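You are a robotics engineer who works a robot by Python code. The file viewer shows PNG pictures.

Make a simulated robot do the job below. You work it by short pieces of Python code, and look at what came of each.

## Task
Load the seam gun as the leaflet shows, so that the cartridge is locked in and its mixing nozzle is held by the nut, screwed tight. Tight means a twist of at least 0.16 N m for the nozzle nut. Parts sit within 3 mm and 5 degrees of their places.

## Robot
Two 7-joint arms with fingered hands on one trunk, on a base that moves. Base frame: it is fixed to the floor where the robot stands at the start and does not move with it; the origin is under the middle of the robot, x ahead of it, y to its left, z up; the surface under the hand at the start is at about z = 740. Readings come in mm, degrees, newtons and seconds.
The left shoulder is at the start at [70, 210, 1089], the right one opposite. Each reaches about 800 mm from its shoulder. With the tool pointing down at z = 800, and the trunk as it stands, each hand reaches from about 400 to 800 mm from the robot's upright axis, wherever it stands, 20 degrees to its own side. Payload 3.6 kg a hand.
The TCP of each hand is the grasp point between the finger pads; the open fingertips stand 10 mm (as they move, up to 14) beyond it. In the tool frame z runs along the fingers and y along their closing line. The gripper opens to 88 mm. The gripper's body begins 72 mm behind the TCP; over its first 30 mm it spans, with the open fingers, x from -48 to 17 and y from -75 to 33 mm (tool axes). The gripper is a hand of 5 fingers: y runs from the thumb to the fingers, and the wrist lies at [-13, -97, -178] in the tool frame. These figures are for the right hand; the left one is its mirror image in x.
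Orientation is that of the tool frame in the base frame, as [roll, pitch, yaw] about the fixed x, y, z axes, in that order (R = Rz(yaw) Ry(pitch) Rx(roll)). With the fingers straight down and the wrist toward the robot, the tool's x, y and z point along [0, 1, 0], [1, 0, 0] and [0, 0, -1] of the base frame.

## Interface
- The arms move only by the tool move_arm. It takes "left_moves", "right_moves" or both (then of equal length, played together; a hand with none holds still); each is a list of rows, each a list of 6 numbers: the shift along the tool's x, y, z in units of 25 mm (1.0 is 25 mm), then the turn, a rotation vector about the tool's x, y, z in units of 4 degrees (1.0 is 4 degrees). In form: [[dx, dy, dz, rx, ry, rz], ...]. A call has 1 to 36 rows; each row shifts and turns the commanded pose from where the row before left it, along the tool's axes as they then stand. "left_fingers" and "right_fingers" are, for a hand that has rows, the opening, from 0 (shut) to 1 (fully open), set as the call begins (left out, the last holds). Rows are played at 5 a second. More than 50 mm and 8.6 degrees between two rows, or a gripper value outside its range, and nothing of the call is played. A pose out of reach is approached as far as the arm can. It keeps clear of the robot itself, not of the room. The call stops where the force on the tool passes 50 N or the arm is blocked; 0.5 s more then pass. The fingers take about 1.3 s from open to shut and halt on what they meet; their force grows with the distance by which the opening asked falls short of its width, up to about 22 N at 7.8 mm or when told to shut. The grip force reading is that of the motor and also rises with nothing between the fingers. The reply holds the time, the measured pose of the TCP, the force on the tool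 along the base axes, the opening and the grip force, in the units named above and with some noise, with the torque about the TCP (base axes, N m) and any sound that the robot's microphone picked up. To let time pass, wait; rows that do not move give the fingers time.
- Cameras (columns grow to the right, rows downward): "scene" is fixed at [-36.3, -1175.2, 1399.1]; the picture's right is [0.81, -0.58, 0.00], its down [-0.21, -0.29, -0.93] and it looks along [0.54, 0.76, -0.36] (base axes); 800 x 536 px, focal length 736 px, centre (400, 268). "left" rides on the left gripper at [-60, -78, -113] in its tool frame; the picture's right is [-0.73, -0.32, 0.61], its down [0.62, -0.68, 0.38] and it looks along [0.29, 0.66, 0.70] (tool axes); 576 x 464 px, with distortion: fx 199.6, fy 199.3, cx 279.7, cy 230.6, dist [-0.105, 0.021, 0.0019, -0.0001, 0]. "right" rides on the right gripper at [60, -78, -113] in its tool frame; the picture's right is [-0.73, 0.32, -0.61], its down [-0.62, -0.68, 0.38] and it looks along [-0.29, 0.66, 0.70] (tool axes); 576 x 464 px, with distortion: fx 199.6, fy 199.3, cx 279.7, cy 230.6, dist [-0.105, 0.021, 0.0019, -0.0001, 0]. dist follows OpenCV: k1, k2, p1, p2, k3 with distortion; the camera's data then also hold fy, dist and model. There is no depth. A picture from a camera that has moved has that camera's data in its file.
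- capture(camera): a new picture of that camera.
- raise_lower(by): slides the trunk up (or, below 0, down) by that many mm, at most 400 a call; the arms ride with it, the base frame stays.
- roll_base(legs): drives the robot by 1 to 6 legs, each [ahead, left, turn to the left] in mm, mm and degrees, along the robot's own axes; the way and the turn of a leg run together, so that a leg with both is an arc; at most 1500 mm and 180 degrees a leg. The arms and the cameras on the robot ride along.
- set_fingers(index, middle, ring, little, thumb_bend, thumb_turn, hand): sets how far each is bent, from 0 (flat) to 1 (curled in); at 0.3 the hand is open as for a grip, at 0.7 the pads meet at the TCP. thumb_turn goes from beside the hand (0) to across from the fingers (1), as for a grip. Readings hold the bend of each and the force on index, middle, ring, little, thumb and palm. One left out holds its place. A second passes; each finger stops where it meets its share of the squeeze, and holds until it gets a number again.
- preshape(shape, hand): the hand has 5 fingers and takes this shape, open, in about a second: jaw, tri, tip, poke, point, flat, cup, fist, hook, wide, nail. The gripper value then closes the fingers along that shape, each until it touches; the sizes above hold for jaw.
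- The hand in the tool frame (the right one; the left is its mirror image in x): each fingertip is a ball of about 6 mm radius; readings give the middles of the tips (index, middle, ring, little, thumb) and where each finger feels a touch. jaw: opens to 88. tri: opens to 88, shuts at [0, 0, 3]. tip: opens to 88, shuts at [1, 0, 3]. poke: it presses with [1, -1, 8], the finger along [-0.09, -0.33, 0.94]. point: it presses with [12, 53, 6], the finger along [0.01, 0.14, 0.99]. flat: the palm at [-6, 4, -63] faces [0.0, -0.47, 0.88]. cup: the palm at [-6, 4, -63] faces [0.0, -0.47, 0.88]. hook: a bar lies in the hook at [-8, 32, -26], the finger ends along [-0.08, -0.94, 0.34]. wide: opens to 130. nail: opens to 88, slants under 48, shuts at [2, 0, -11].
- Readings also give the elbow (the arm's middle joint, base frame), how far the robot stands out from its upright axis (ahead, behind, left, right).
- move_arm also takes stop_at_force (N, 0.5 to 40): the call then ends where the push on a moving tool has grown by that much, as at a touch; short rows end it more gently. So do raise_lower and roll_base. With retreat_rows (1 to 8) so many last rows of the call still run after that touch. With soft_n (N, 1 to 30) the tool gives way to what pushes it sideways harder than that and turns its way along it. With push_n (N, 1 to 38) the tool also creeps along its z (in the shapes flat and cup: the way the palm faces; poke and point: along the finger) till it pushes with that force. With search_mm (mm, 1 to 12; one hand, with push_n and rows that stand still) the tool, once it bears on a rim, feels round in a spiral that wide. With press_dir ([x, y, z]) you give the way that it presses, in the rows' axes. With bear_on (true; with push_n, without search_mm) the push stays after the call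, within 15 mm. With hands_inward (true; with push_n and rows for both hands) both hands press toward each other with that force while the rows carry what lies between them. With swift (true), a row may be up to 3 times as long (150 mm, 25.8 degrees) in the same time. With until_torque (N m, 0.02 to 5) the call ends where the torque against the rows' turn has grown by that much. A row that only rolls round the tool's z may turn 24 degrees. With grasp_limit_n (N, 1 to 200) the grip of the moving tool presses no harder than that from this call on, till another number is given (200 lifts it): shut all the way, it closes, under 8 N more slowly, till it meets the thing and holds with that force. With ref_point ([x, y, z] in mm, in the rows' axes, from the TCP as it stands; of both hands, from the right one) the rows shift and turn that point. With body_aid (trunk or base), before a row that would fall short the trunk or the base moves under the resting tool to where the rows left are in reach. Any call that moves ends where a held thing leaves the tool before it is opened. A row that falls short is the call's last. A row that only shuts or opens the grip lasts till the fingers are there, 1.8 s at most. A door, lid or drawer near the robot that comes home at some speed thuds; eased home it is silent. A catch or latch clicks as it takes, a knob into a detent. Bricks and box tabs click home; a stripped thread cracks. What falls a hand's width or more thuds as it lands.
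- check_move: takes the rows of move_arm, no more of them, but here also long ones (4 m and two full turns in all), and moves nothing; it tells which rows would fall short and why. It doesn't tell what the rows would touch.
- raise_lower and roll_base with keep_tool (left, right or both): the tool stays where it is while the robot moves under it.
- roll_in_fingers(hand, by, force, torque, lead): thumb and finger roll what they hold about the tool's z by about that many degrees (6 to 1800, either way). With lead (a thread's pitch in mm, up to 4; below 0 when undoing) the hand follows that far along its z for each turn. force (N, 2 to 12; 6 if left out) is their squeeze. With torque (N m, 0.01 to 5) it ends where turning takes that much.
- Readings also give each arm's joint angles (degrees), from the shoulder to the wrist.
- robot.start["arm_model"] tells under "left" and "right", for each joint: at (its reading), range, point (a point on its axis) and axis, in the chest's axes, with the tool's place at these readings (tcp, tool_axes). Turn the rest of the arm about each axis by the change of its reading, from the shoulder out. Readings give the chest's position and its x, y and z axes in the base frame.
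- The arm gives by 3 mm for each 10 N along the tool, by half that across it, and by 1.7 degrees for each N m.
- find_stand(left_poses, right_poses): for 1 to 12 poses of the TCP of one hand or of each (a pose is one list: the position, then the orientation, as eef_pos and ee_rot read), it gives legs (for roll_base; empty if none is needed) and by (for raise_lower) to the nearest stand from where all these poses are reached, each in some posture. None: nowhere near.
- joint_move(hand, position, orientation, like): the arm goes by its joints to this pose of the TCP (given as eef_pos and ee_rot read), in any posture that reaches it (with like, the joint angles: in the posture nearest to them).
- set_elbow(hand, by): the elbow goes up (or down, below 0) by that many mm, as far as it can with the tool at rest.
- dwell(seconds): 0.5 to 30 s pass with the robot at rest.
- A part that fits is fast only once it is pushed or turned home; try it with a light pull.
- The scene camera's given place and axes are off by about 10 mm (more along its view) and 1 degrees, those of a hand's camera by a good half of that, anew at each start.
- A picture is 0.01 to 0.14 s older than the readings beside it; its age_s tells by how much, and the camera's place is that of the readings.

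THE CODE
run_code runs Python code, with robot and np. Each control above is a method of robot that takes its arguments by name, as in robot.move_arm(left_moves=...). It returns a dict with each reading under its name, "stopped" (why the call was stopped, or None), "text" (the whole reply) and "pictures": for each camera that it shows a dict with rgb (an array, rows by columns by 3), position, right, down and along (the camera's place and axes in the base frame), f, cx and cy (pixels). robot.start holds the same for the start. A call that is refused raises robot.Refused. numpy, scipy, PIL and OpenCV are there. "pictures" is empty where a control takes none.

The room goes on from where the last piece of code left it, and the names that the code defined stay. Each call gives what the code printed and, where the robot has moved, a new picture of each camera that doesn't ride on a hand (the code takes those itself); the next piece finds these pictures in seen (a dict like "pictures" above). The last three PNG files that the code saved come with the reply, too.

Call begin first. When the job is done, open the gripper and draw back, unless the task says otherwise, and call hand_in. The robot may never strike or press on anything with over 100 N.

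Request:
begin()

```text
The code runs in /workdir/runs/start0.
time_s: 0.0
left_eef_pos: [453.0, 164.3, 1132.0]
left_ee_rot: [-180.0, 0.1, 90.0]
left_wrist_force: [0.3, -0.5, 0.3]
left_moment: [-0.02, 0.0, 0.02]
left_width: 87.7
left_gripper_force: 0.1
left_shape: jaw
left_bend: [0.3, 0.3, 0.3, 0.3, 0.3, 0.97]
left_finger forces: [0.1, 0.1, 0.0, 0.0, 0.0, 0.0]
left_fingertips: [[-5.2, 49.6, 1.7], [8.8, 49.9, 3.8], [24.0, 50.0, -0.2], [35.8, 48.4, -15.9], [0.3, -49.8, 1.0]]
left_joint angles: [142.3, 49.9, -107.0, 117.3, 96.3, -80.9, 65.4]
left_elbow: [210.4, 428.0, 1254.2]
right_eef_pos: [505.7, -260.8, 1081.4]
right_ee_rot: [-179.9, 0.0, 89.9]
right_wrist_force: [-0.6, -1.1, -0.9]
right_moment: [-0.02, -0.01, 0.02]
right_width: 87.5
right_gripper_force: 0.1
right_shape: jaw
right_bend: [0.3, 0.3, 0.3, 0.3, 0.3, 0.97]
right_finger forces: [0.1, 0.0, 0.1, 0.0, 0.0, 0.0]
right_fingertips: [[4.8, 48.3, 2.5], [-9.4, 50.1, 2.5], [-23.5, 49.5, 0.3], [-36.0, 47.7, -15.2], [-0.2, -49.4, 0.8]]
right_joint angles: [122.1, 63.3, -96.3, 112.3, -96.2, 80.9, -130.5]
right_elbow: [210.4, -471.4, 1173.2]
trunk travel left (down, up): [-625.0, 315.0]
robot x, y, heading: [-1.8, 1.5, 0.2]
stands out: [570.0, 267.0, 496.0, 540.0]
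chest position: [2.9, -0.8, 1088.0]
chest axes: [[1.0, 0.0, -0.0023], [0.0, 1.0, 0.0003], [0.0023, -0.0003, 1.0]]
at 0 s; pictures: scene
```

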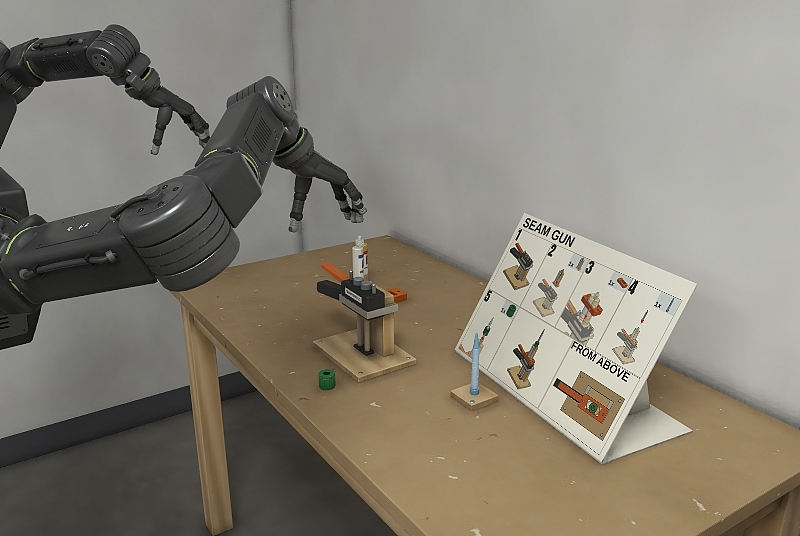

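```python
from PIL import Image
import cv2
print(robot.start.keys())
print(robot.start["arm_model"])
def save(pic,name,crop=None,s=1):
    im=Image.fromarray(pic['rgb'] if isinstance(pic,dict) else pic)
    if crop: im=im.crop(crop)
    if s!=1: im=im.resize((int(im.width*s),int(im.height*s)),Image.LANCZOS)
    im.save(name)
P={c:robot.capture(camera=c) for c in ['scene','left','right']}
P={c:P[c]['pictures'][c] for c in P}
for c in P: print({k:v for k,v in P[c].items() if k!='rgb'})
save(P['scene'],'a.png',(440,200,710,470),4)
save(P['left'],'b.png',None,2)
save(P['right'],'c.png',None,2)
```

```text
dict_keys(['stopped', 'text', 'time_s', 'left_eef_pos', 'left_ee_rot', 'left_wrist_force', 'left_moment', 'left_width', 'left_gripper_force', 'left_shape', 'left_bend', 'left_finger forces', 'left_fingertips', 'left_joint angles', 'left_elbow', 'right_eef_pos', 'right_ee_rot', 'right_wrist_force', 'right_moment', 'right_width', 'right_gripper_force', 'right_shape', 'right_bend', 'right_finger forces', 'right_fingertips', 'right_joint angles', 'right_elbow', 'trunk travel left (down, up)', 'robot x, y, heading', 'stands out', 'chest position', 'chest axes', 'pictures', 'arm_model'])
{'left': {'at': [142.3, 49.92, -107.04, 117.31, 96.31, -80.9, 65.43], 'range': [[-66.0, 170.0], [-23.0, 147.0], [-147.0, 147.0], [2.0, 144.0], [-164.0, 164.0], [-81.0, 81.0], [-172.0, 172.0]], 'point': [[67.5, 142.7, 0.3], [67.5, 210.6, 0.2], [103.6, 281.1, 47.2], [207.6, 427.5, 168.4], [266.2, 355.4, 198.4], [349.9, 177.6, 222.7], [383.2, 177.6, 178.9]], 'axis': [[0.0, -1.0, 0.0003], [-0.7926, 0.0002, 0.6097], [-0.3925, -0.7654, -0.51], [0.6211, 0.1885, -0.7608], [-0.4227, 0.8979, -0.1226], [-0.7243, -0.4161, -0.5498], [-0.6047, 0.0002, 0.7965]], 'slides': [False, False, False, False, False, False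, False], 'tcp': [447.5, 164.9, 45.2], 'tool_axes': [[-0.0001, 1.0, -0.0003], [1.0, 0.0001, 0.0036], [0.0036, -0.0003, -1.0]]}, 'right': {'at': [122.1, 63.35, -96.3, 112.26, -96.19, 80.91, -130.49], 'range': [[-66.0, 170.0], [-23.0, 147.0], [-147.0, 147.0], [2.0, 144.0], [-164.0, 164.0], [-81.0, 81.0], [-172.0, 172.0]], 'point': [[67.5, -142.0, 0.3], [67.5, -210.0, 0.4], [102.4, -292.2, 22.4], [207.4, -471.1, 84.9], [283.1, -420.3, 120.0], [403.0, -271.5, 171.8], [436.3, -271.5, 128.0]], 'axis': [[0.0, -1.0, 0.0003], [0.5334, -0.0003, -0.8459], [0.3794, -0.8937, 0.2395], [-0.4471, 0.0495, 0.8931], [0.6059, 0.7512, 0.2617], [-0.6059, 0.649, -0.46], [0.6047, 0.0, -0.7964]], 'slides': [False, False, False, False, False, False, False], 'tcp': [500.6, -258.9, -5.7], 'tool_axes': [[-0.0004, 1.0, -0.0002], [1.0, 0.0004, 0.0037], [0.0037, -0.0002, -1.0]]}}
{'position': array([  -36.3, -1175.2,  1399.1]), 'right': array([ 0.8144, -0.5803,  0.    ]), 'down': array([-0.206 , -0.2892, -0.9348]), 'along': array([ 0.5424,  0.7614, -0.3551]), 'f': 736.3, 'cx': 400.0, 'cy': 268.0, 'age_s': 0.08}
{'position': array([ 375. ,  104.5, 1245.8]), 'right': array([-0.3238, -0.7254, -0.6073]), 'down': array([-0.6815,  0.6241, -0.3821]), 'along': array([ 0.6562,  0.2902, -0.6965]), 'f': 199.6, 'cx': 279.7, 'cy': 230.6, 'fy': 199.3, 'dist': array([-1.05e-01,  2.10e-02,  1.90e-03, -1.00e-04,  0.00e+00]), 'model': 'radial', 'age_s': 0.046}
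{'position': array([ 427.6, -200.8, 1194.4]), 'right': array([ 0.3238, -0.7271,  0.6054]), 'down': array([-0.6822, -0.6228, -0.3831]), 'along': array([ 0.6556, -0.289 , -0.6976]), 'f': 199.6, 'cx': 279.7, 'cy': 230.6, 'fy': 199.3, 'dist': array([-1.05e-01,  2.10e-02,  1.90e-03, -1.00e-04,  0.00e+00]), 'model': 'radial', 'age_s': 0.032}
at 0 s; pictures: a.png, b.png, c.png
```

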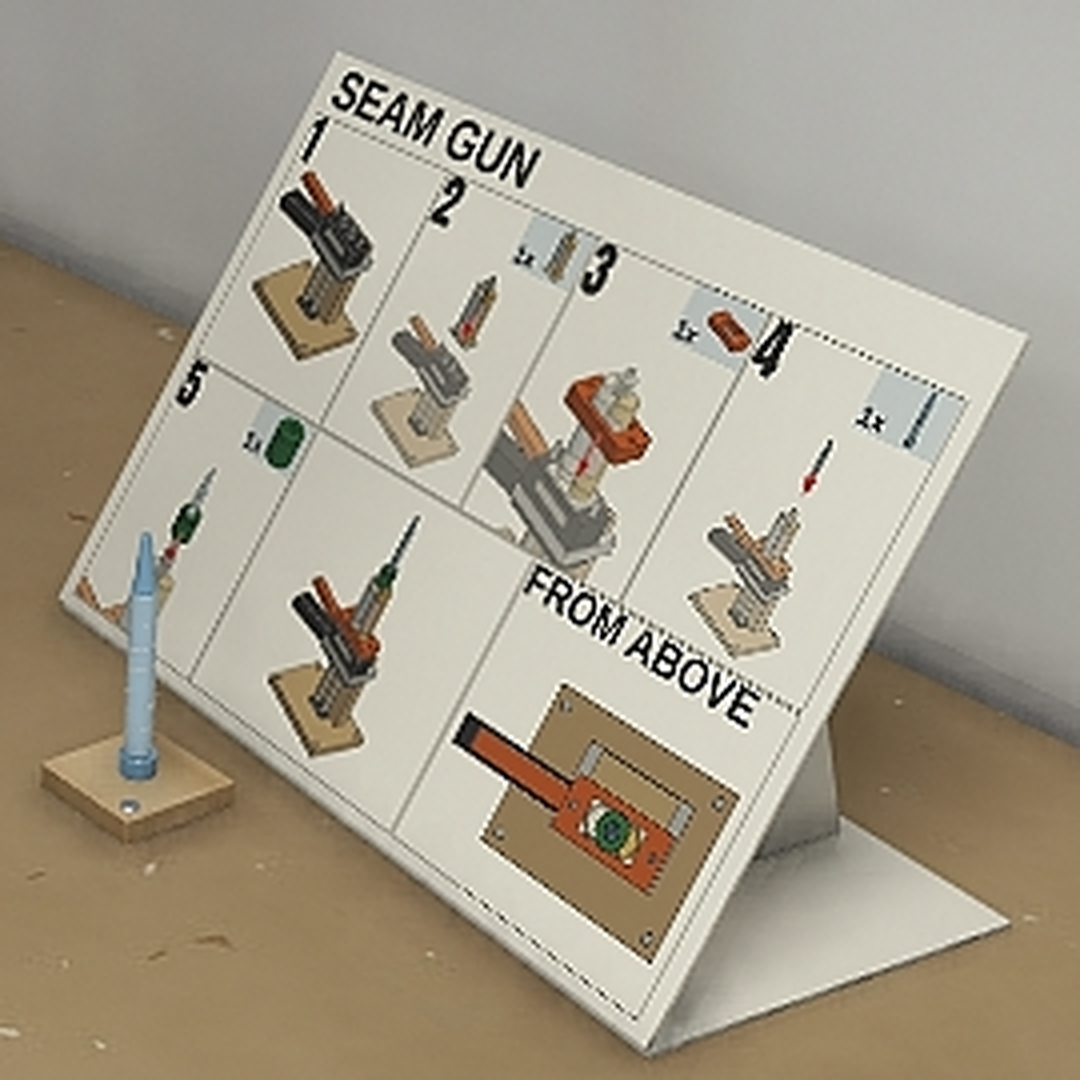

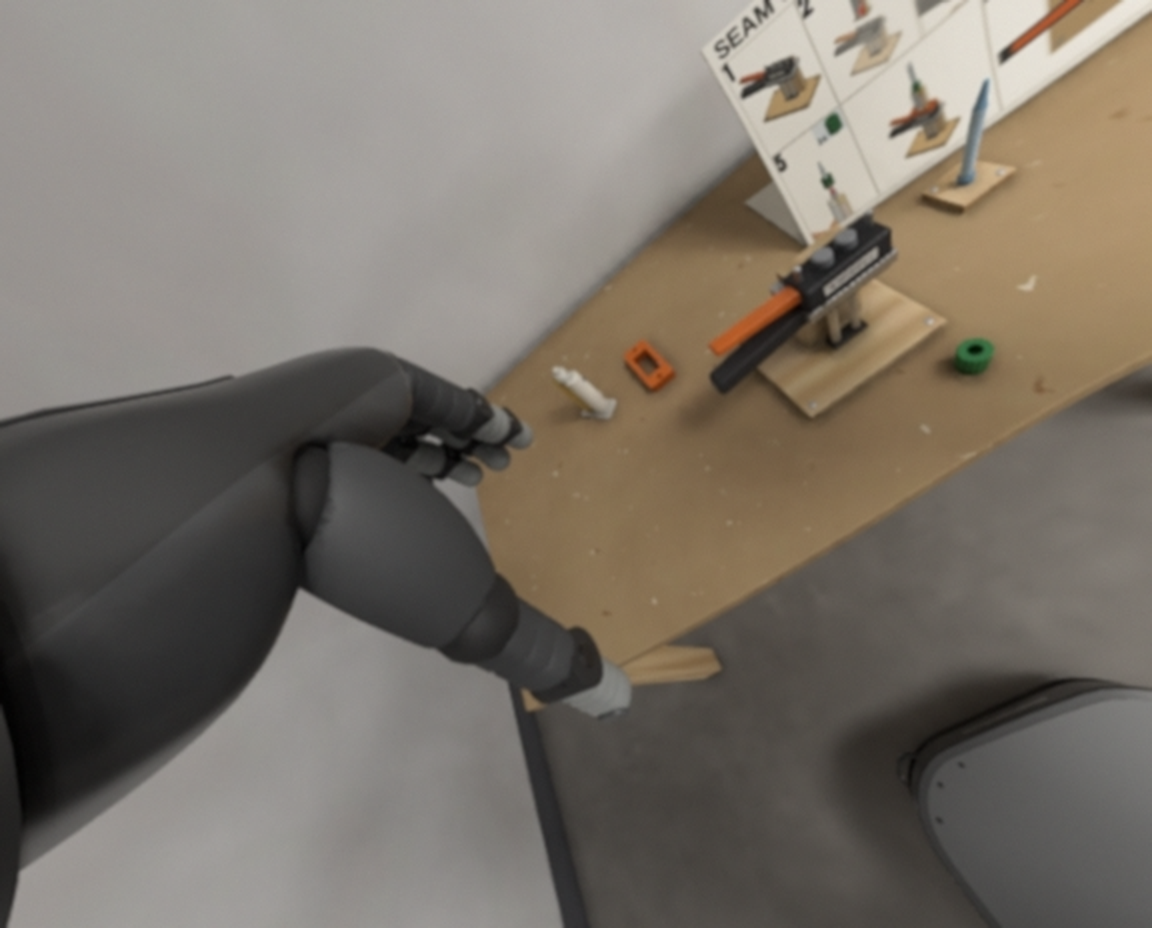

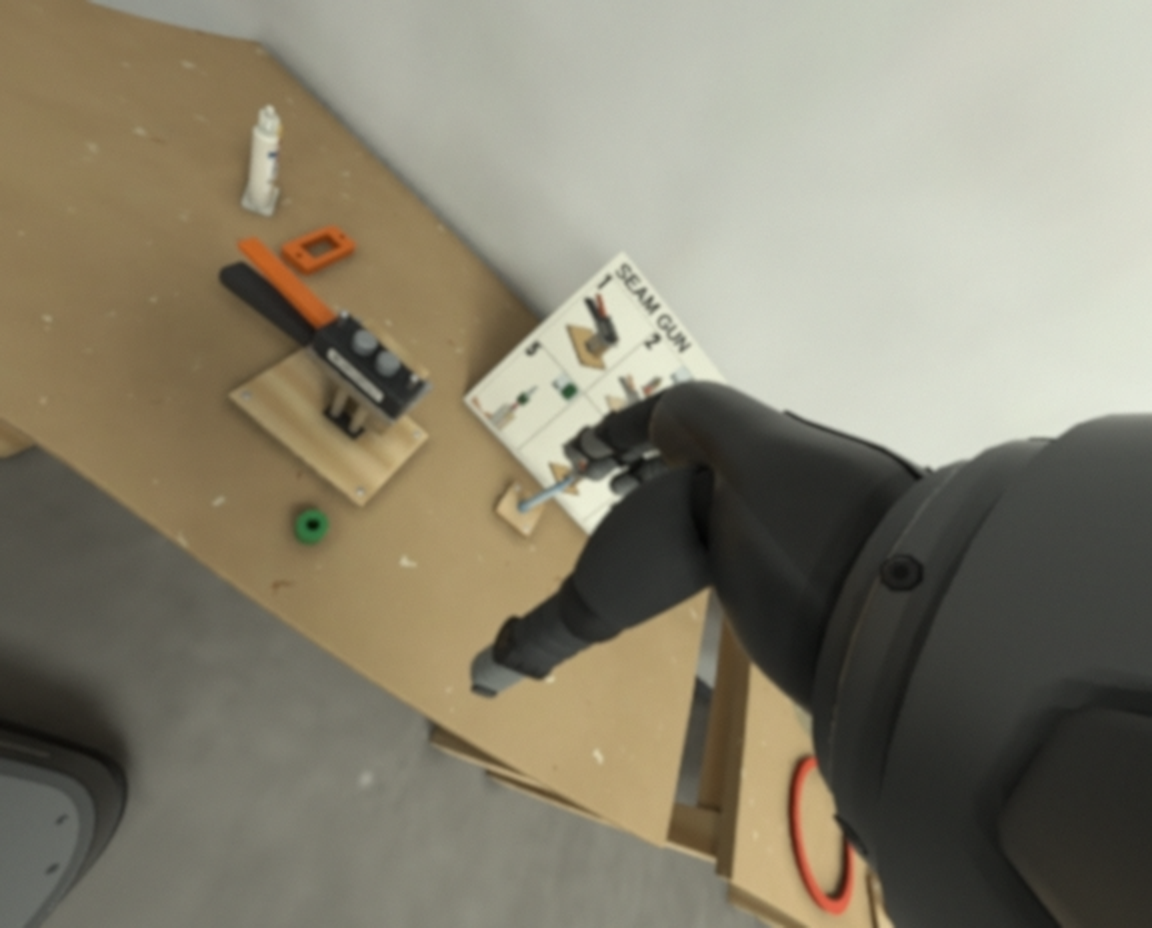

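```python
import time
from scipy.spatial.transform import Rotation as Rot
def ray(pic,u,v):
    if 'dist' in pic:
        K=np.array([[pic['f'],0,pic['cx']],[0,pic['fy'],pic['cy']],[0,0,1]])
        x,y=cv2.undistortPointsIter(np.array([[[u,v]]],float),K,np.array(pic['dist']),None,None,(3,100,1e-9))[0,0]
    else:
        x=(u-pic['cx'])/pic['f'];y=(v-pic['cy'])/pic['f']
    d=x*np.array(pic['right'])+y*np.array(pic['down'])+np.array(pic['along'])
    return np.array(pic['position'],float),d/np.linalg.norm(d)
def onz(pic,u,v,z):
    o,d=ray(pic,u,v); return o+d*(z-o[2])/d[2]
def proj(pic,p):
    p=np.atleast_2d(np.array(p,float))-np.array(pic['position'])
    Rm=np.array([pic['right'],pic['down'],pic['along']])
    q=p@Rm.T
    x=q[:,0]/q[:,2];y=q[:,1]/q[:,2]
    if 'dist' in pic:
        k1,k2,p1,p2,k3=pic['dist'];r2=x*x+y*y
        f=1+k1*r2+k2*r2*r2
        xd=x*f+2*p1*x*y+p2*(r2+2*x*x);yd=y*f+p1*(r2+2*y*y)+2*p2*x*y
        return np.c_[xd*pic['f']+pic['cx'],yd*pic['fy']+pic['cy']]
    return np.c_[x*pic['f']+pic['cx'],y*pic['f']+pic['cy']]
def tri(obs):
    A=np.zeros((3,3));b=np.zeros(3)
    for pic,u,v in obs:
        o,d=ray(pic,u,v);M=np.eye(3)-np.outer(d,d);A+=M;b+=M@o
    p=np.linalg.solve(A,b)
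    return p,[np.round(proj(pic,p)[0]-[u,v],1) for pic,u,v in obs]
S,L,R=P['scene'],P['left'],P['right']
print('nut',tri([(S,327,374),(L,487.5,174),(R,156,262)]))
print('cart top',tri([(S,360,237),(L,278.5,186),(R,135,54)]))
print('nozzle tip',tri([(S,476.5,333),(L,493,40.5)]))
print('nozzle base',tri([(S,474.5,392),(L,482.5,90),(R,261.5,253.5)]))
print('plate',tri([(L,324.5,182),(R,159.5,124)]))
print('plunger1',tri([(S,358,280),(L,411,128),(R,182.5,170)]))
print('plunger2',tri([(S,367,285),(L,423,119),(R,194.5,180)]))
print('board',tri([(S,359,379),(L,472,161),(R,180,252)]))
save(S,'a.png',(290,220,440,400),6)
save(R,'b.png',(90,40,290,290),4)
save(L,'c.png',(260,20,530,230),4)
```

```text
nut (array([ 543.92669086, -169.72092309,  770.74747225]), [array([10.3, -6. ]), array([3.9, 6. ]), array([-3.2,  2.2])])
cart top (array([847.8459378 , 189.70623405, 872.46102079]), [array([ 8.9, -5.5]), array([5.1, 2.5]), array([-9.5, -5.3])])
nozzle tip (array([ 719.67507649, -349.09984546,  874.94144752]), [array([ 5.4, -7.7]), array([3.3, 7.2])])
nozzle base (array([ 720.78274127, -354.84920328,  764.9543936 ]), [array([ 7.6, -7.4]), array([5.1, 4.4]), array([-1.5, -0.5])])
plate (array([875.84081576,  84.58955434, 741.51293267]), [array([1.5, 1.6]), array([ 1.6, -2.2])])
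plunger1 (array([ 652.87635187, -103.9877484 ,  905.8901396 ]), [array([ 9.4, -7. ]), array([6.5, 5.5]), array([-5.7, -1. ])])
plunger2 (array([ 653.26855111, -130.90714822,  904.80652067]), [array([ 8.7, -7.1]), array([5.7, 5.3]), array([-4.8, -0.1])])
board (array([ 595.63630928, -190.85244279,  753.73518412]), [array([ 9.5, -6. ]), array([4.1, 5. ]), array([-3. ,  1.1])])
at 0 s; pictures: a.png, b.png, c.png
```

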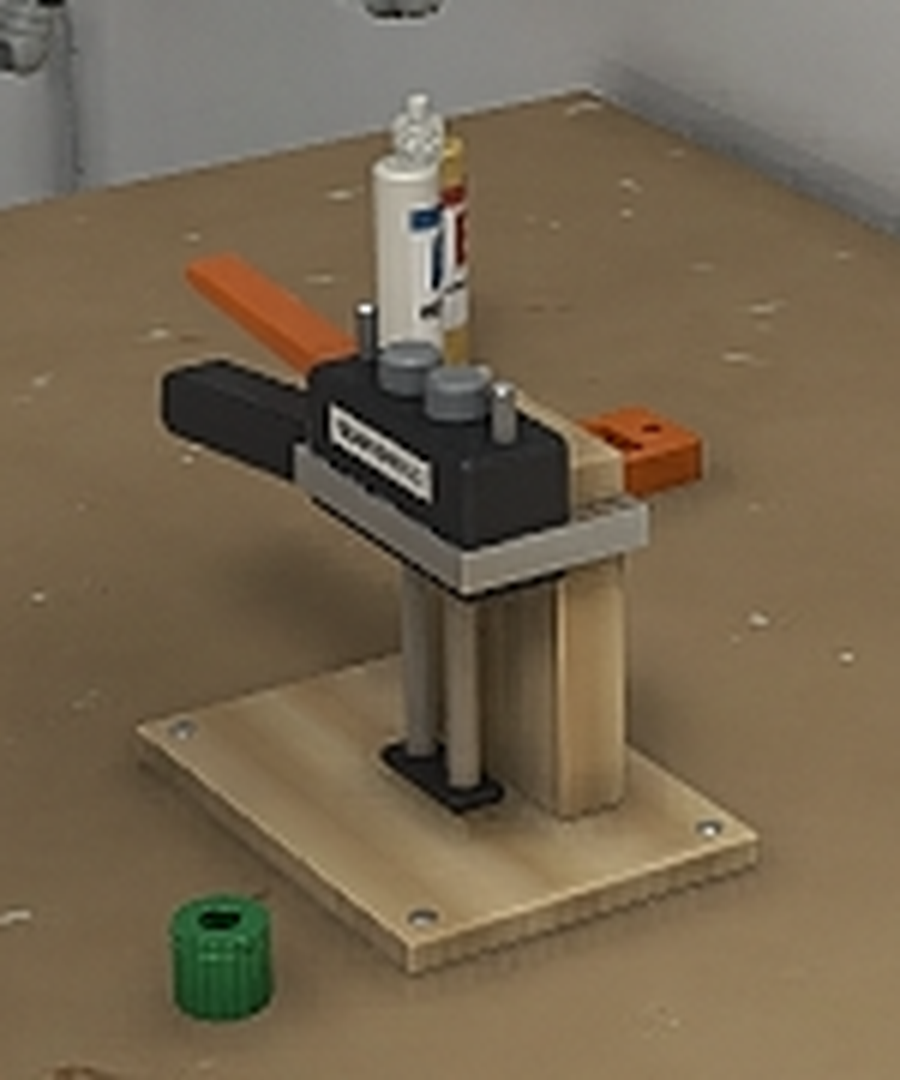

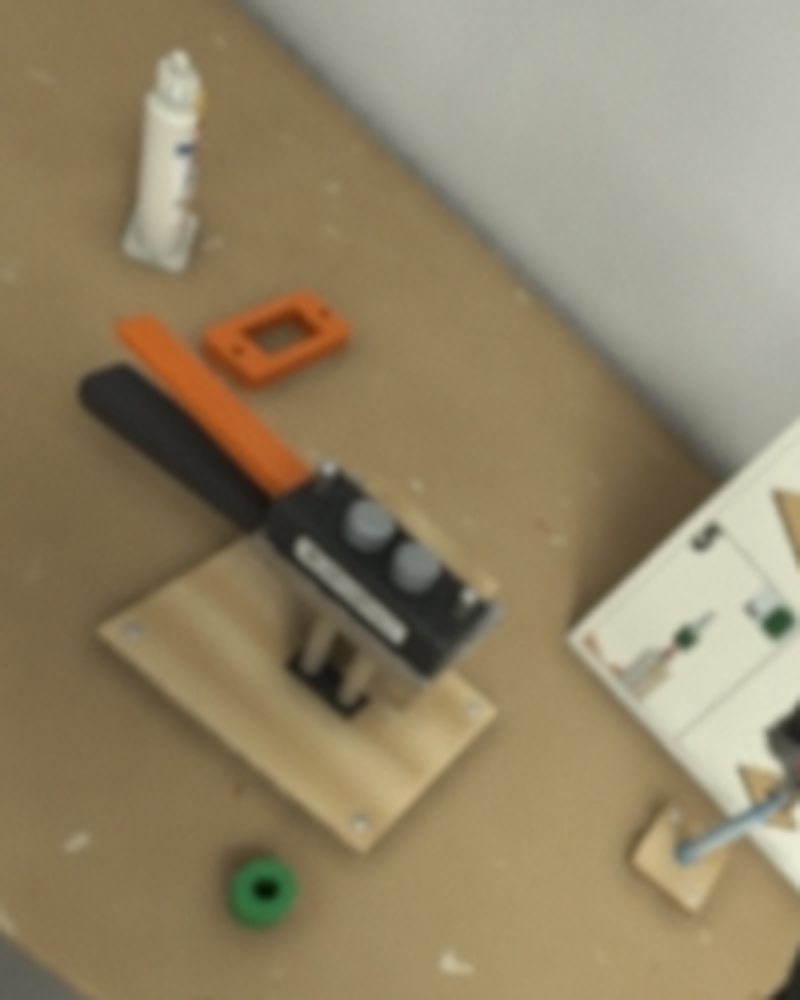

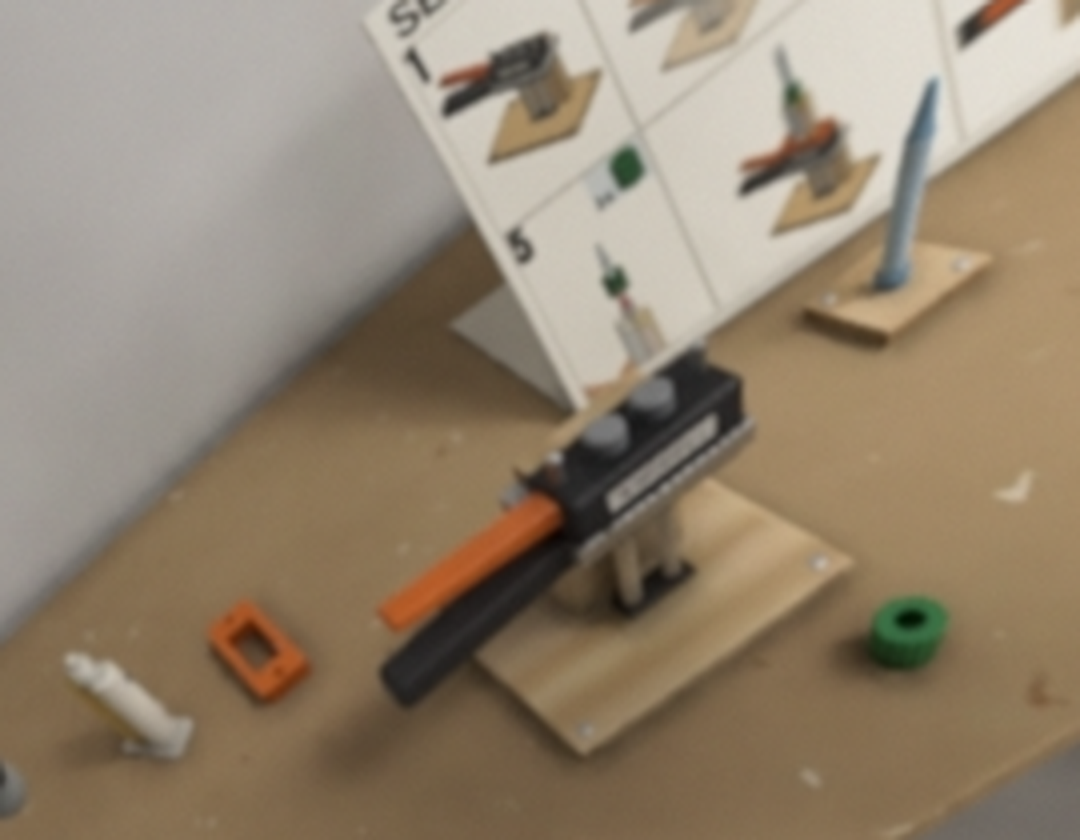

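```python
np.set_printoptions(precision=1,suppress=True,linewidth=160)
print('leaf TL',tri([(S,524,213),(L,351,25),(R,311,126)]))
print('leaf BL',tri([(S,455,350),(L,404,122),(R,232,200)]))
print('leaf BR',onz(S,602,463,745), onz(S,455,350,745))
st=dict(robot.start)
def upd(r):
    for k,v in r.items():
        if k!='pictures': st[k]=v
    return r
def Rof(rpy): return Rot.from_euler('xyz',rpy,degrees=True).as_matrix()
def rpy(Rm): return Rot.from_matrix(Rm).as_euler('xyz',degrees=True)
def pose(h): return np.array(st[h+'_eef_pos'],float),Rof(st[h+'_ee_rot'])
def mkrows(p0,R0,p1,R1,step=30,astep=6,n=None):
    rv=Rot.from_matrix(R0.T@R1).as_rotvec()
    if n is None: n=int(max(1,np.ceil(np.linalg.norm(p1-p0)/step),np.ceil(np.degrees(np.linalg.norm(rv))/astep)))
    rows=[];Rc=R0.copy()
    for i in range(n):
        d=Rc.T@(p1-p0)/n
        rows.append([float(x) for x in list(d/25)+list(np.degrees(rv)/n/4)])
        Rc=Rc@Rot.from_rotvec(rv/n).as_matrix()
    return rows
def show(h):
    print(h,'pos',np.array(st[h+'_eef_pos']),'rot',np.array(st[h+'_ee_rot']),'F',np.array(st[h+'_wrist_force']),'M',st[h+'_moment'],'w',st[h+'_width'],'gf',st[h+'_gripper_force'],'ff',st[h+'_finger forces'],'stop',st['stopped'],'t',st['time_s'])
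def chk(h,p1,R1):
    p0,R0=pose(h)
    rows=mkrows(p0,R0,np.array(p1,float),R1,45,8)
    if len(rows)>36: rows=mkrows(p0,R0,np.array(p1,float),R1,n=36)
    return robot.check_move(**{h+'_moves':rows})['text']
RD=np.array([[0,1,0],[1,0,0],[0,0,-1.]]).T
def Rz(a): return Rot.from_euler('z',a,degrees=True).as_matrix()
def Ry(a): return Rot.from_euler('y',a,degrees=True).as_matrix()
def Rx(a): return Rot.from_euler('x',a,degrees=True).as_matrix()
print(chk('right',[680,-400,1020],RD))
print(chk('right',[680,-400,1020],Ry(-20)@RD))
```

```text
leaf TL (array([ 941. , -222.6, 1013.5]), [array([ 4.6, -6.6]), array([7.3, 4.5]), array([-1.5, -4.8])])
leaf BL (array([ 808.3, -202.1,  758.8]), [array([ 8.6, -8.1]), array([6.4, 5.1]), array([-2.1, -2.1])])
leaf BR [ 735.7 -604.7  745. ] [ 790.3 -198.3  745. ]
every row is in reach
right fingertips at the last pose, as now bent (base frame): [[728.0, -393.0, 1019.0], [729.0, -407.0, 1018.0], [729.0, -421.0, 1021.0], [727.0, -434.0, 1037.0], [629.0, -398.0, 1019.0]]
every row is in reach
right fingertips at the last pose, as now bent (base frame): [[726.0, -393.0, 1035.0], [727.0, -407.0, 1035.0], [726.0, -421.0, 1038.0], [719.0, -434.0, 1052.0], [633.0, -398.0, 1002.0]]
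at 0 s; pictures: scene
```

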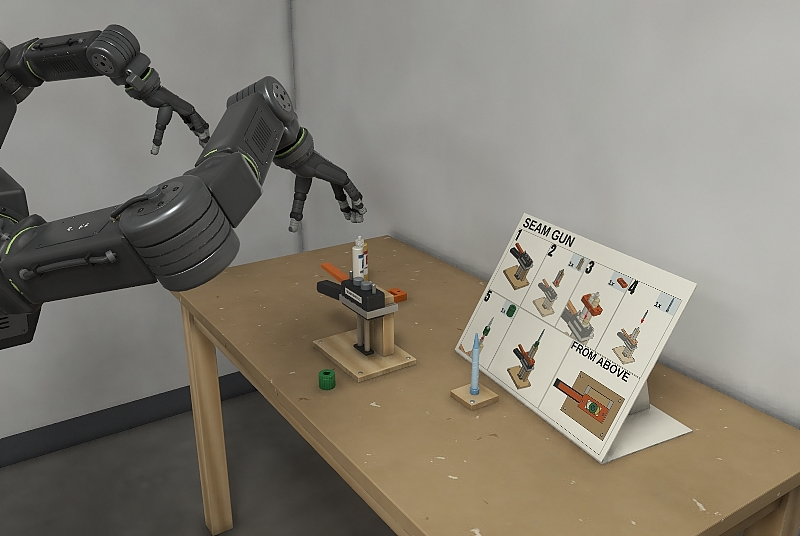

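```python
def go(h,p1,R1=None,step=30,astep=6,n=None,fingers=None,tail=0,quiet=False,**kw):
    p0,R0=pose(h)
    if R1 is None: R1=R0
    rows=mkrows(p0,R0,np.array(p1,float),R1,step,astep,n)+[[0]*6]*tail
    r=None
    while rows:
        a={h+'_moves':rows[:36]}; rows=rows[36:]
        if fingers is not None: a[h+'_fingers']=fingers
        r=upd(robot.move_arm(**a,**kw))
        if r['stopped']: break
    if not quiet: show(h)
    return r
PICS=[]
def cap(c,n=1):
    ps=[robot.capture(camera=c)['pictures'][c] for i in range(n)]
    p=dict(ps[0]); p['rgb']=np.mean([q['rgb'].astype(float) for q in ps],0).round().astype(np.uint8)
    for k in ['position','right','down','along']: p[k]=np.mean([q[k] for q in ps],0)
    p['cam']=c; p['st']=dict(st); PICS.append(p); p['id']=len(PICS)-1
    return p
S0=cap('scene',8)
r=go('right',[730,-470,1000],Rz(-30)@RD)
print(r['text']); print(r['pictures'].keys())
p=cap('right',4)
save(p,'a.png',None,2)
save(S0,'b.png',(550,265,640,355),10)
save(S0,'c.png',(545,355,635,445),10)
```

```text
right pos [ 718.7 -457.8 1002.7] rot [179.9  -0.3  62. ] F [-0.6  0.2  0.4] M [0.0, -0.02, -0.01] w 87.7 gf 0.1 ff [0.0, 0.1, 0.1, 0.0, 0.0, 0.0] stop None t 3.0
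time_s: 3.0
left_eef_pos: [453.1, 164.0, 1131.9]
left_ee_rot: [-180.0, 0.1, 90.0]
left_wrist_force: [-0.1, 0.0, -0.8]
left_moment: [-0.02, -0.02, -0.02]
left_width: 87.7
left_gripper_force: 0.1
left_shape: jaw
left_bend: [0.3, 0.3, 0.3, 0.3, 0.3, 0.97]
left_finger forces: [0.1, 0.1, 0.0, 0.1, 0.1, 0.0]
left_fingertips: [[-5.2, 49.6, 1.7], [8.8, 49.9, 3.8], [24.0, 50.0, -0.2], [35.8, 48.4, -15.9], [0.3, -49.8, 1.0]]
left_joint angles: [142.5, 49.8, -106.9, 117.2, 96.6, -81.1, 65.4]
left_elbow: [209.3, 424.8, 1253.8]
right_eef_pos: [718.7, -457.8, 1002.7]
right_ee_rot: [179.9, -0.3, 62.0]
right_wrist_force: [-0.6, 0.2, 0.4]
right_moment: [0.0, -0.02, -0.01]
right_width: 87.7
right_gripper_force: 0.1
right_shape: jaw
right_bend: [0.3, 0.3, 0.3, 0.3, 0.3, 0.97]
right_finger forces: [0.0, 0.1, 0.1, 0.0, 0.0, 0.0]
right_fingertips: [[4.8, 48.3, 2.5], [-9.4, 50.1, 2.5], [-23.5, 49.5, 0.3], [-36.0, 47.7, -15.2], [-0.2, -49.4, 0.8]]
right_joint angles: [102.2, 27.4, -109.1, 14.4, -83.9, 61.1, -163.9]
right_elbow: [350.0, -326.2, 1139.0]
right hand out of reach, approached as far as the arm can: row 11 (row 11: the arm is stretched; short by 19.0 mm and 2.0 degrees)
right joints allow a turn about the tool's z of: [10.0, 0.0]
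trunk travel left (down, up): [-625.0, 315.0]
robot x, y, heading: [-1.8, 1.5, 0.2]
stands out: [775.0, 267.0, 495.0, 520.0]
chest position: [4.4, 0.2, 1088.3]
chest axes: [[1.0, 0.0, -0.0031], [0.0, 1.0, 0.0003], [0.0031, -0.0003, 1.0]]
dict_keys([])
at 3 s; pictures: scene, a.png, b.png, c.png
```

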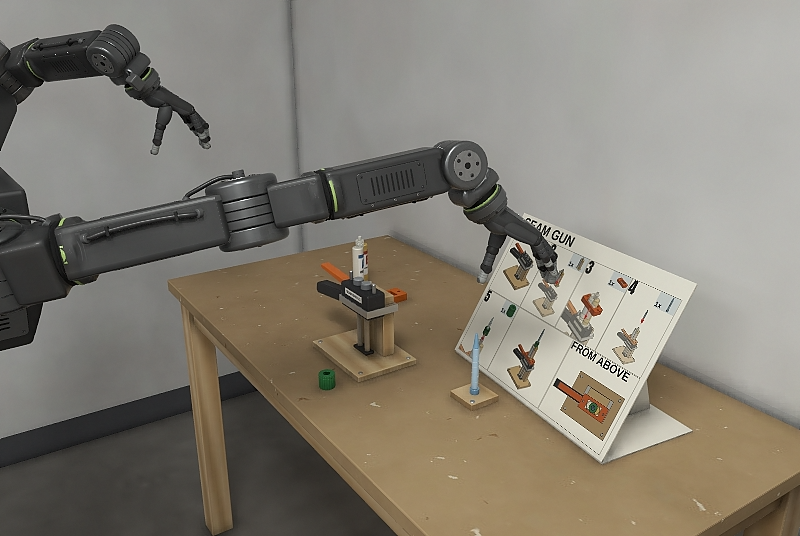

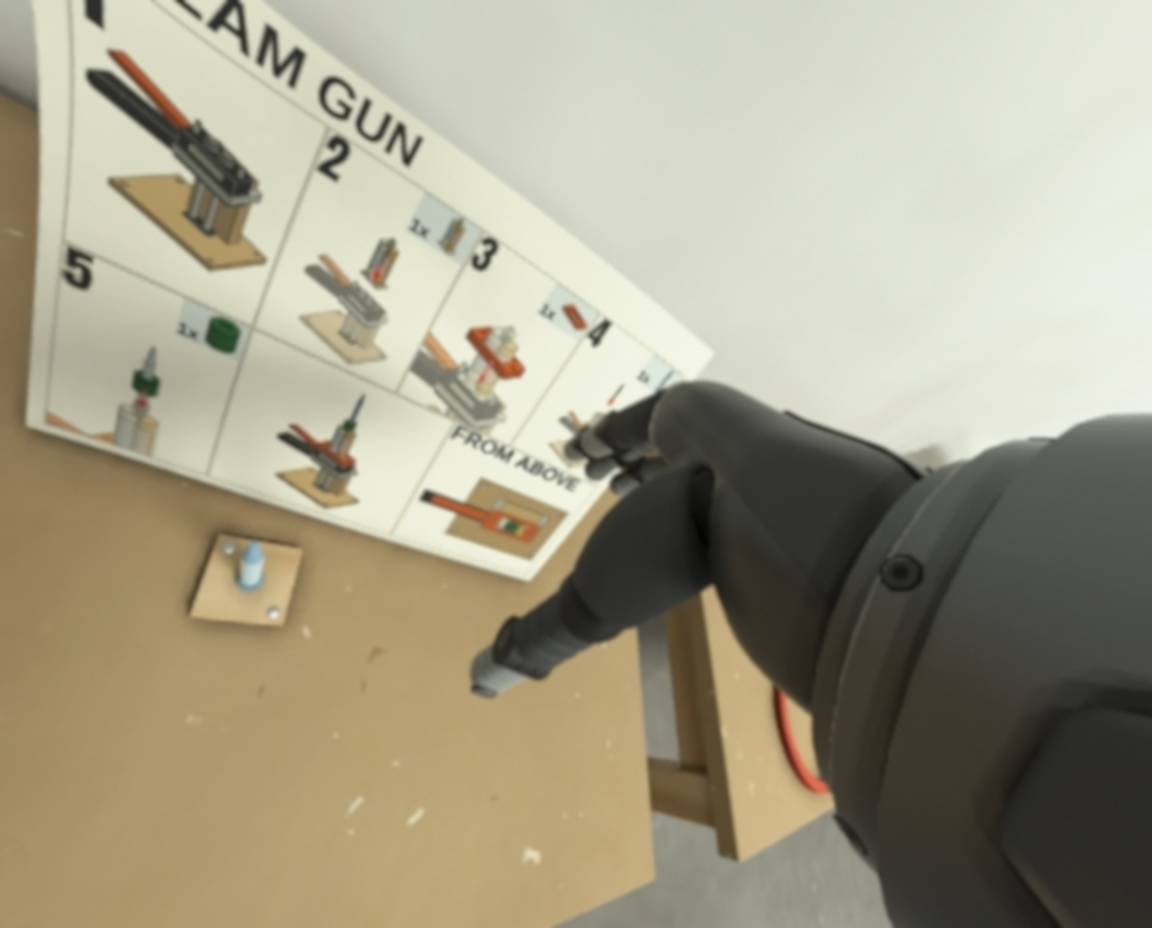

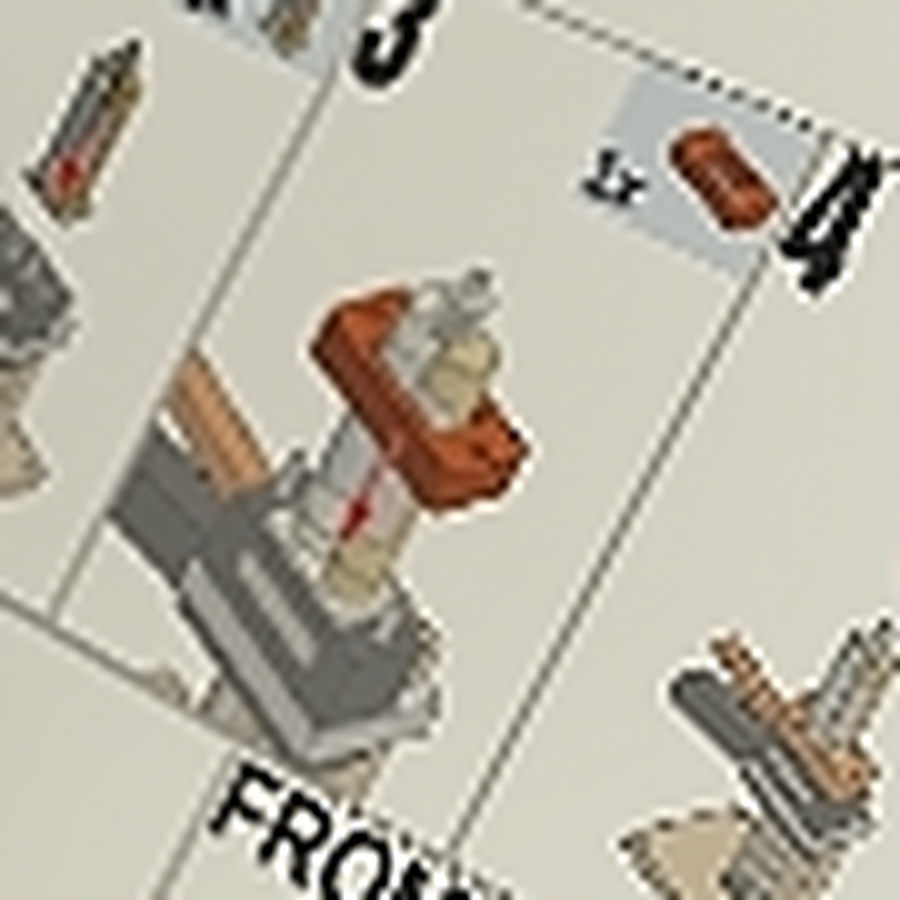

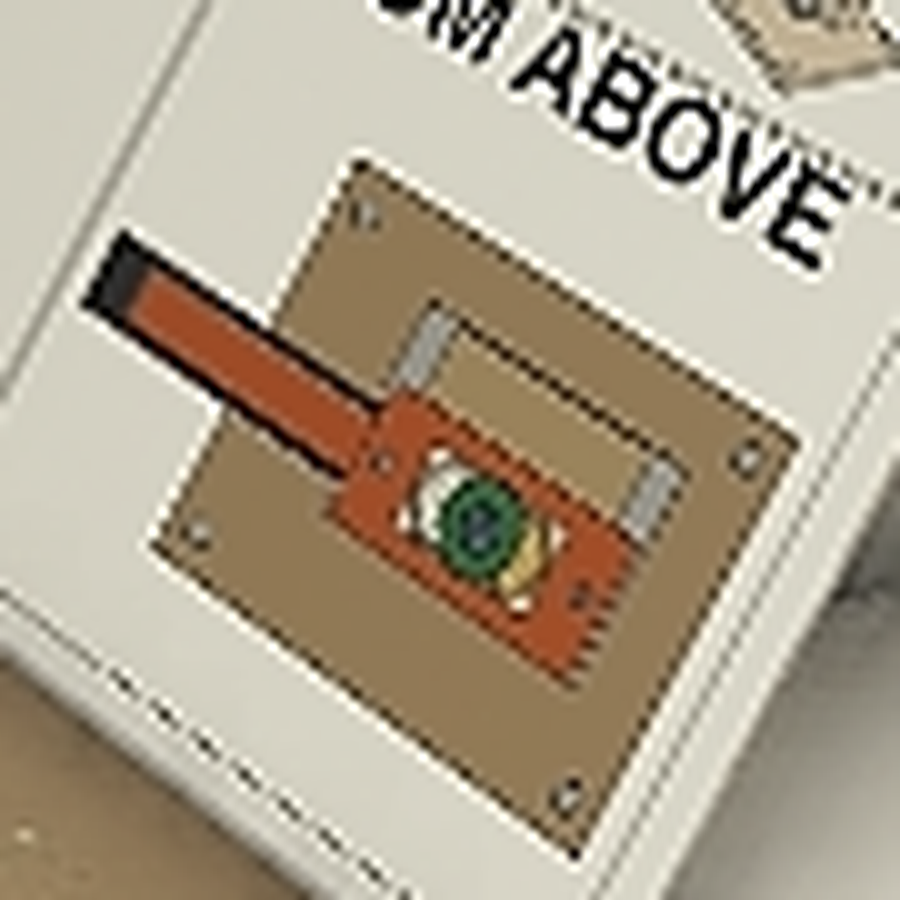

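```python
for u,v in [(0,418),(200,555),(430,718),(665,843)]: print('edge R',onz(R,u/2,v/2,740))
for u,v in [(1150,355),(900,490),(620,662),(510,690)]: print('edge L',onz(L,u/2,v/2,740))
for z in [150,250,350]:
    print(z,[onz(L,u/2,v/2,z) for u,v in [(920,750),(1080,682),(950,880)]],[onz(R,u/2,v/2,z) for u,v in [(125,790),(60,745)]])
print(tri([(L,455,385),(R,62,395)]))
r=go('right',[600,-330,1040],RD)
print(r['text'])
p=cap('right',4)
save(p,'a.png',None,2)
```

```text
edge R [489.9  69.2 740. ]
edge R [ 480.9 -113.4  740. ]
edge R [ 459.9 -381.5  740. ]
edge R [ 443.6 -769.1  740. ]
edge L [ 475.5 -252.7  740. ]
edge L [495.3 -25.7 740. ]
edge L [504.5 360.1 740. ]
edge L [550.5 555.2 740. ]
150 [array([220.2, 143.7, 150. ]), array([ 221.9, -134.4,  150. ]), array([ 63.1, 238.6, 150. ])] [array([ 203.3, -182.3,  150. ]), array([226.7, -62.4, 150. ])]
250 [array([234.4, 140.1, 250. ]), array([ 235.9, -112.6,  250. ]), array([ 91.6, 226.4, 250. ])] [array([ 224.7, -184.1,  250. ]), array([246. , -75.7, 250. ])]
350 [array([248.5, 136.6, 350. ]), array([249.9, -90.8, 350. ]), array([120. , 214.1, 350. ])] [array([ 246.2, -185.9,  350. ]), array([265.2, -88.9, 350. ])]
(array([ 814.5, -145.7, 3425.4]), [array([-2.4, 19.6]), array([ 26.7, -10.5])])
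right pos [ 597.2 -325.6 1042.1] rot [-179.9    0.5   89.6] F [ 0.3 -0.4  0.5] M [-0.01, 0.01, -0.01] w 87.7 gf 0.1 ff [0.0, 0.0, 0.0, 0.1, 0.0, 0.1] stop None t 5.7
time_s: 5.7
left_eef_pos: [453.0, 164.0, 1131.9]
left_ee_rot: [-180.0, 0.1, 90.0]
left_wrist_force: [-0.1, 0.4, 0.3]
left_moment: [0.0, -0.02, 0.02]
left_width: 87.7
left_gripper_force: 0.0
left_shape: jaw
left_bend: [0.3, 0.3, 0.3, 0.3, 0.3, 0.97]
left_finger forces: [0.0, 0.0, 0.0, 0.1, 0.0, 0.0]
left_fingertips: [[-5.2, 49.6, 1.7], [8.8, 49.9, 3.8], [24.0, 50.0, -0.2], [35.8, 48.4, -15.9], [0.3, -49.8, 1.0]]
left_joint angles: [142.4, 49.8, -106.9, 117.1, 96.6, -81.1, 65.3]
left_elbow: [209.3, 424.8, 1253.8]
right_eef_pos: [597.2, -325.6, 1042.1]
right_ee_rot: [-179.9, 0.5, 89.6]
right_wrist_force: [0.3, -0.4, 0.5]
right_moment: [-0.01, 0.01, -0.01]
right_width: 87.7
right_gripper_force: 0.1
right_shape: jaw
right_bend: [0.3, 0.3, 0.3, 0.3, 0.3, 0.97]
right_finger forces: [0.0, 0.0, 0.0, 0.1, 0.0, 0.1]
right_fingertips: [[4.8, 48.3, 2.5], [-9.4, 50.1, 2.5], [-23.5, 49.5, 0.3], [-36.0, 47.7, -15.2], [-0.2, -49.4, 0.8]]
right_joint angles: [122.2, 57.7, -110.9, 89.9, -93.4, 65.4, -146.4]
right_elbow: [233.1, -457.6, 1177.6]
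right joints allow a turn about the tool's z of: [70.0, -10.0]
trunk travel left (down, up): [-625.0, 315.0]
robot x, y, heading: [-1.8, 1.5, 0.2]
stands out: [661.0, 267.0, 495.0, 526.0]
chest position: [3.5, -1.7, 1087.1]
chest axes: [[1.0, 0.0, -0.0025], [0.0, 1.0, 0.0004], [0.0025, -0.0004, 1.0]]
at 6 s; pictures: scene, a.png
```

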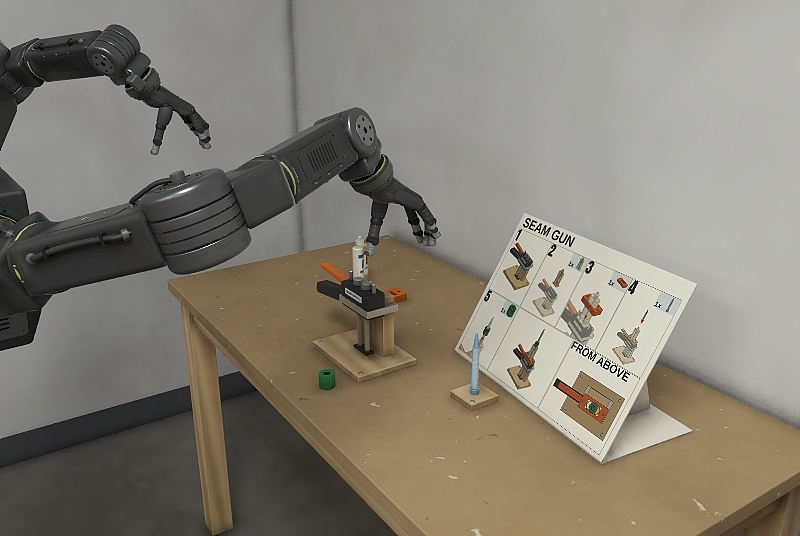

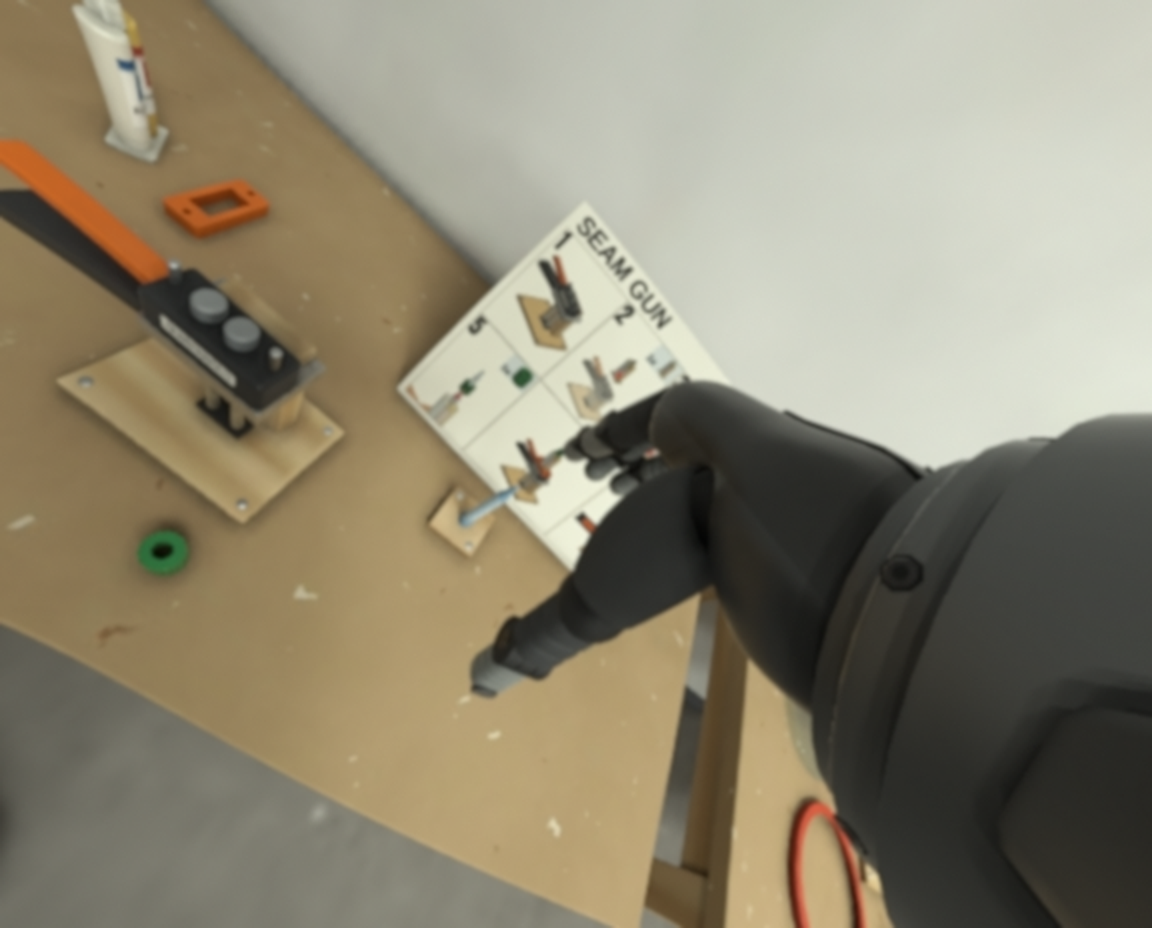

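```python
def fine(h,p1,R1,tol=0.8,atol=0.4,it=3,**kw):
    r=go(h,p1,R1,quiet=True,**kw)
    for i in range(it):
        if r['stopped']: break
        p0,R0=pose(h)
        if np.linalg.norm(p0-p1)<tol and np.degrees(Rot.from_matrix(R0.T@R1).magnitude())<atol: break
        if 'out of reach' in r['text']: print('SHORT',[l for l in r['text'].split('\n') if 'reach' in l]); break
        r=go(h,p1,R1,quiet=True)
    show(h); return r
views=[([630,-200,990],Rz(0)@RD),([660,-190,980],Rz(40)@RD),([640,-140,990],Rz(80)@RD)]
ims=[]
for i,(pp,Rm) in enumerate(views):
    r=go('right',pp,Rm)
    print([l for l in r['text'].split('\n') if 'reach' in l], st['right_joint angles'])
    p=cap('right',4); print(p['id'])
    save(p,'abc'[i]+'.png',None,2)
```

```text
right pos [ 628.7 -200.2  990.4] rot [-180.    -0.3   90.2] F [-0.2 -0.1  0.7] M [0.0, 0.02, 0.04] w 87.7 gf 0.0 ff [0.0, 0.0, 0.1, 0.1, 0.0, 0.0] stop None t 7.2
[] [113.9, 41.8, -110.3, 89.4, -100.6, 61.0, -127.9]
3
right pos [ 651.6 -194.   982.4] rot [180.   -0.1 118.2] F [-0.2 -0.1  0.1] M [0.0, -0.01, 0.0] w 87.7 gf 0.1 ff [0.0, 0.1, 0.0, 0.0, 0.0, 0.0] stop None t 9.0
['right hand out of reach, approached as far as the arm can: row 6 (row 6: joint 7 at its end (1 is at the shoulder); short by 5.0 mm and 6.0 degrees)'] [99.4, 41.9, -92.0, 76.7, -89.0, 58.9, -172.0]
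4
right pos [ 651.6 -194.1  982.4] rot [180.   -0.1 118.2] F [-0.5 -0.1 -0.4] M [0.02, 0.0, -0.01] w 87.7 gf 0.0 ff [0.0, 0.1, 0.0, 0.1, 0.0, 0.0] stop None t 9.2
['right hand out of reach, approached as far as the arm can: row 1 (row 1: joint 7 at its end (1 is at the shoulder); short by 6.0 mm and 6.0 degrees)'] [99.4, 41.9, -92.0, 76.7, -89.0, 58.9, -172.0]
5
at 9 s; pictures: scene, a.png, b.png, c.png
```

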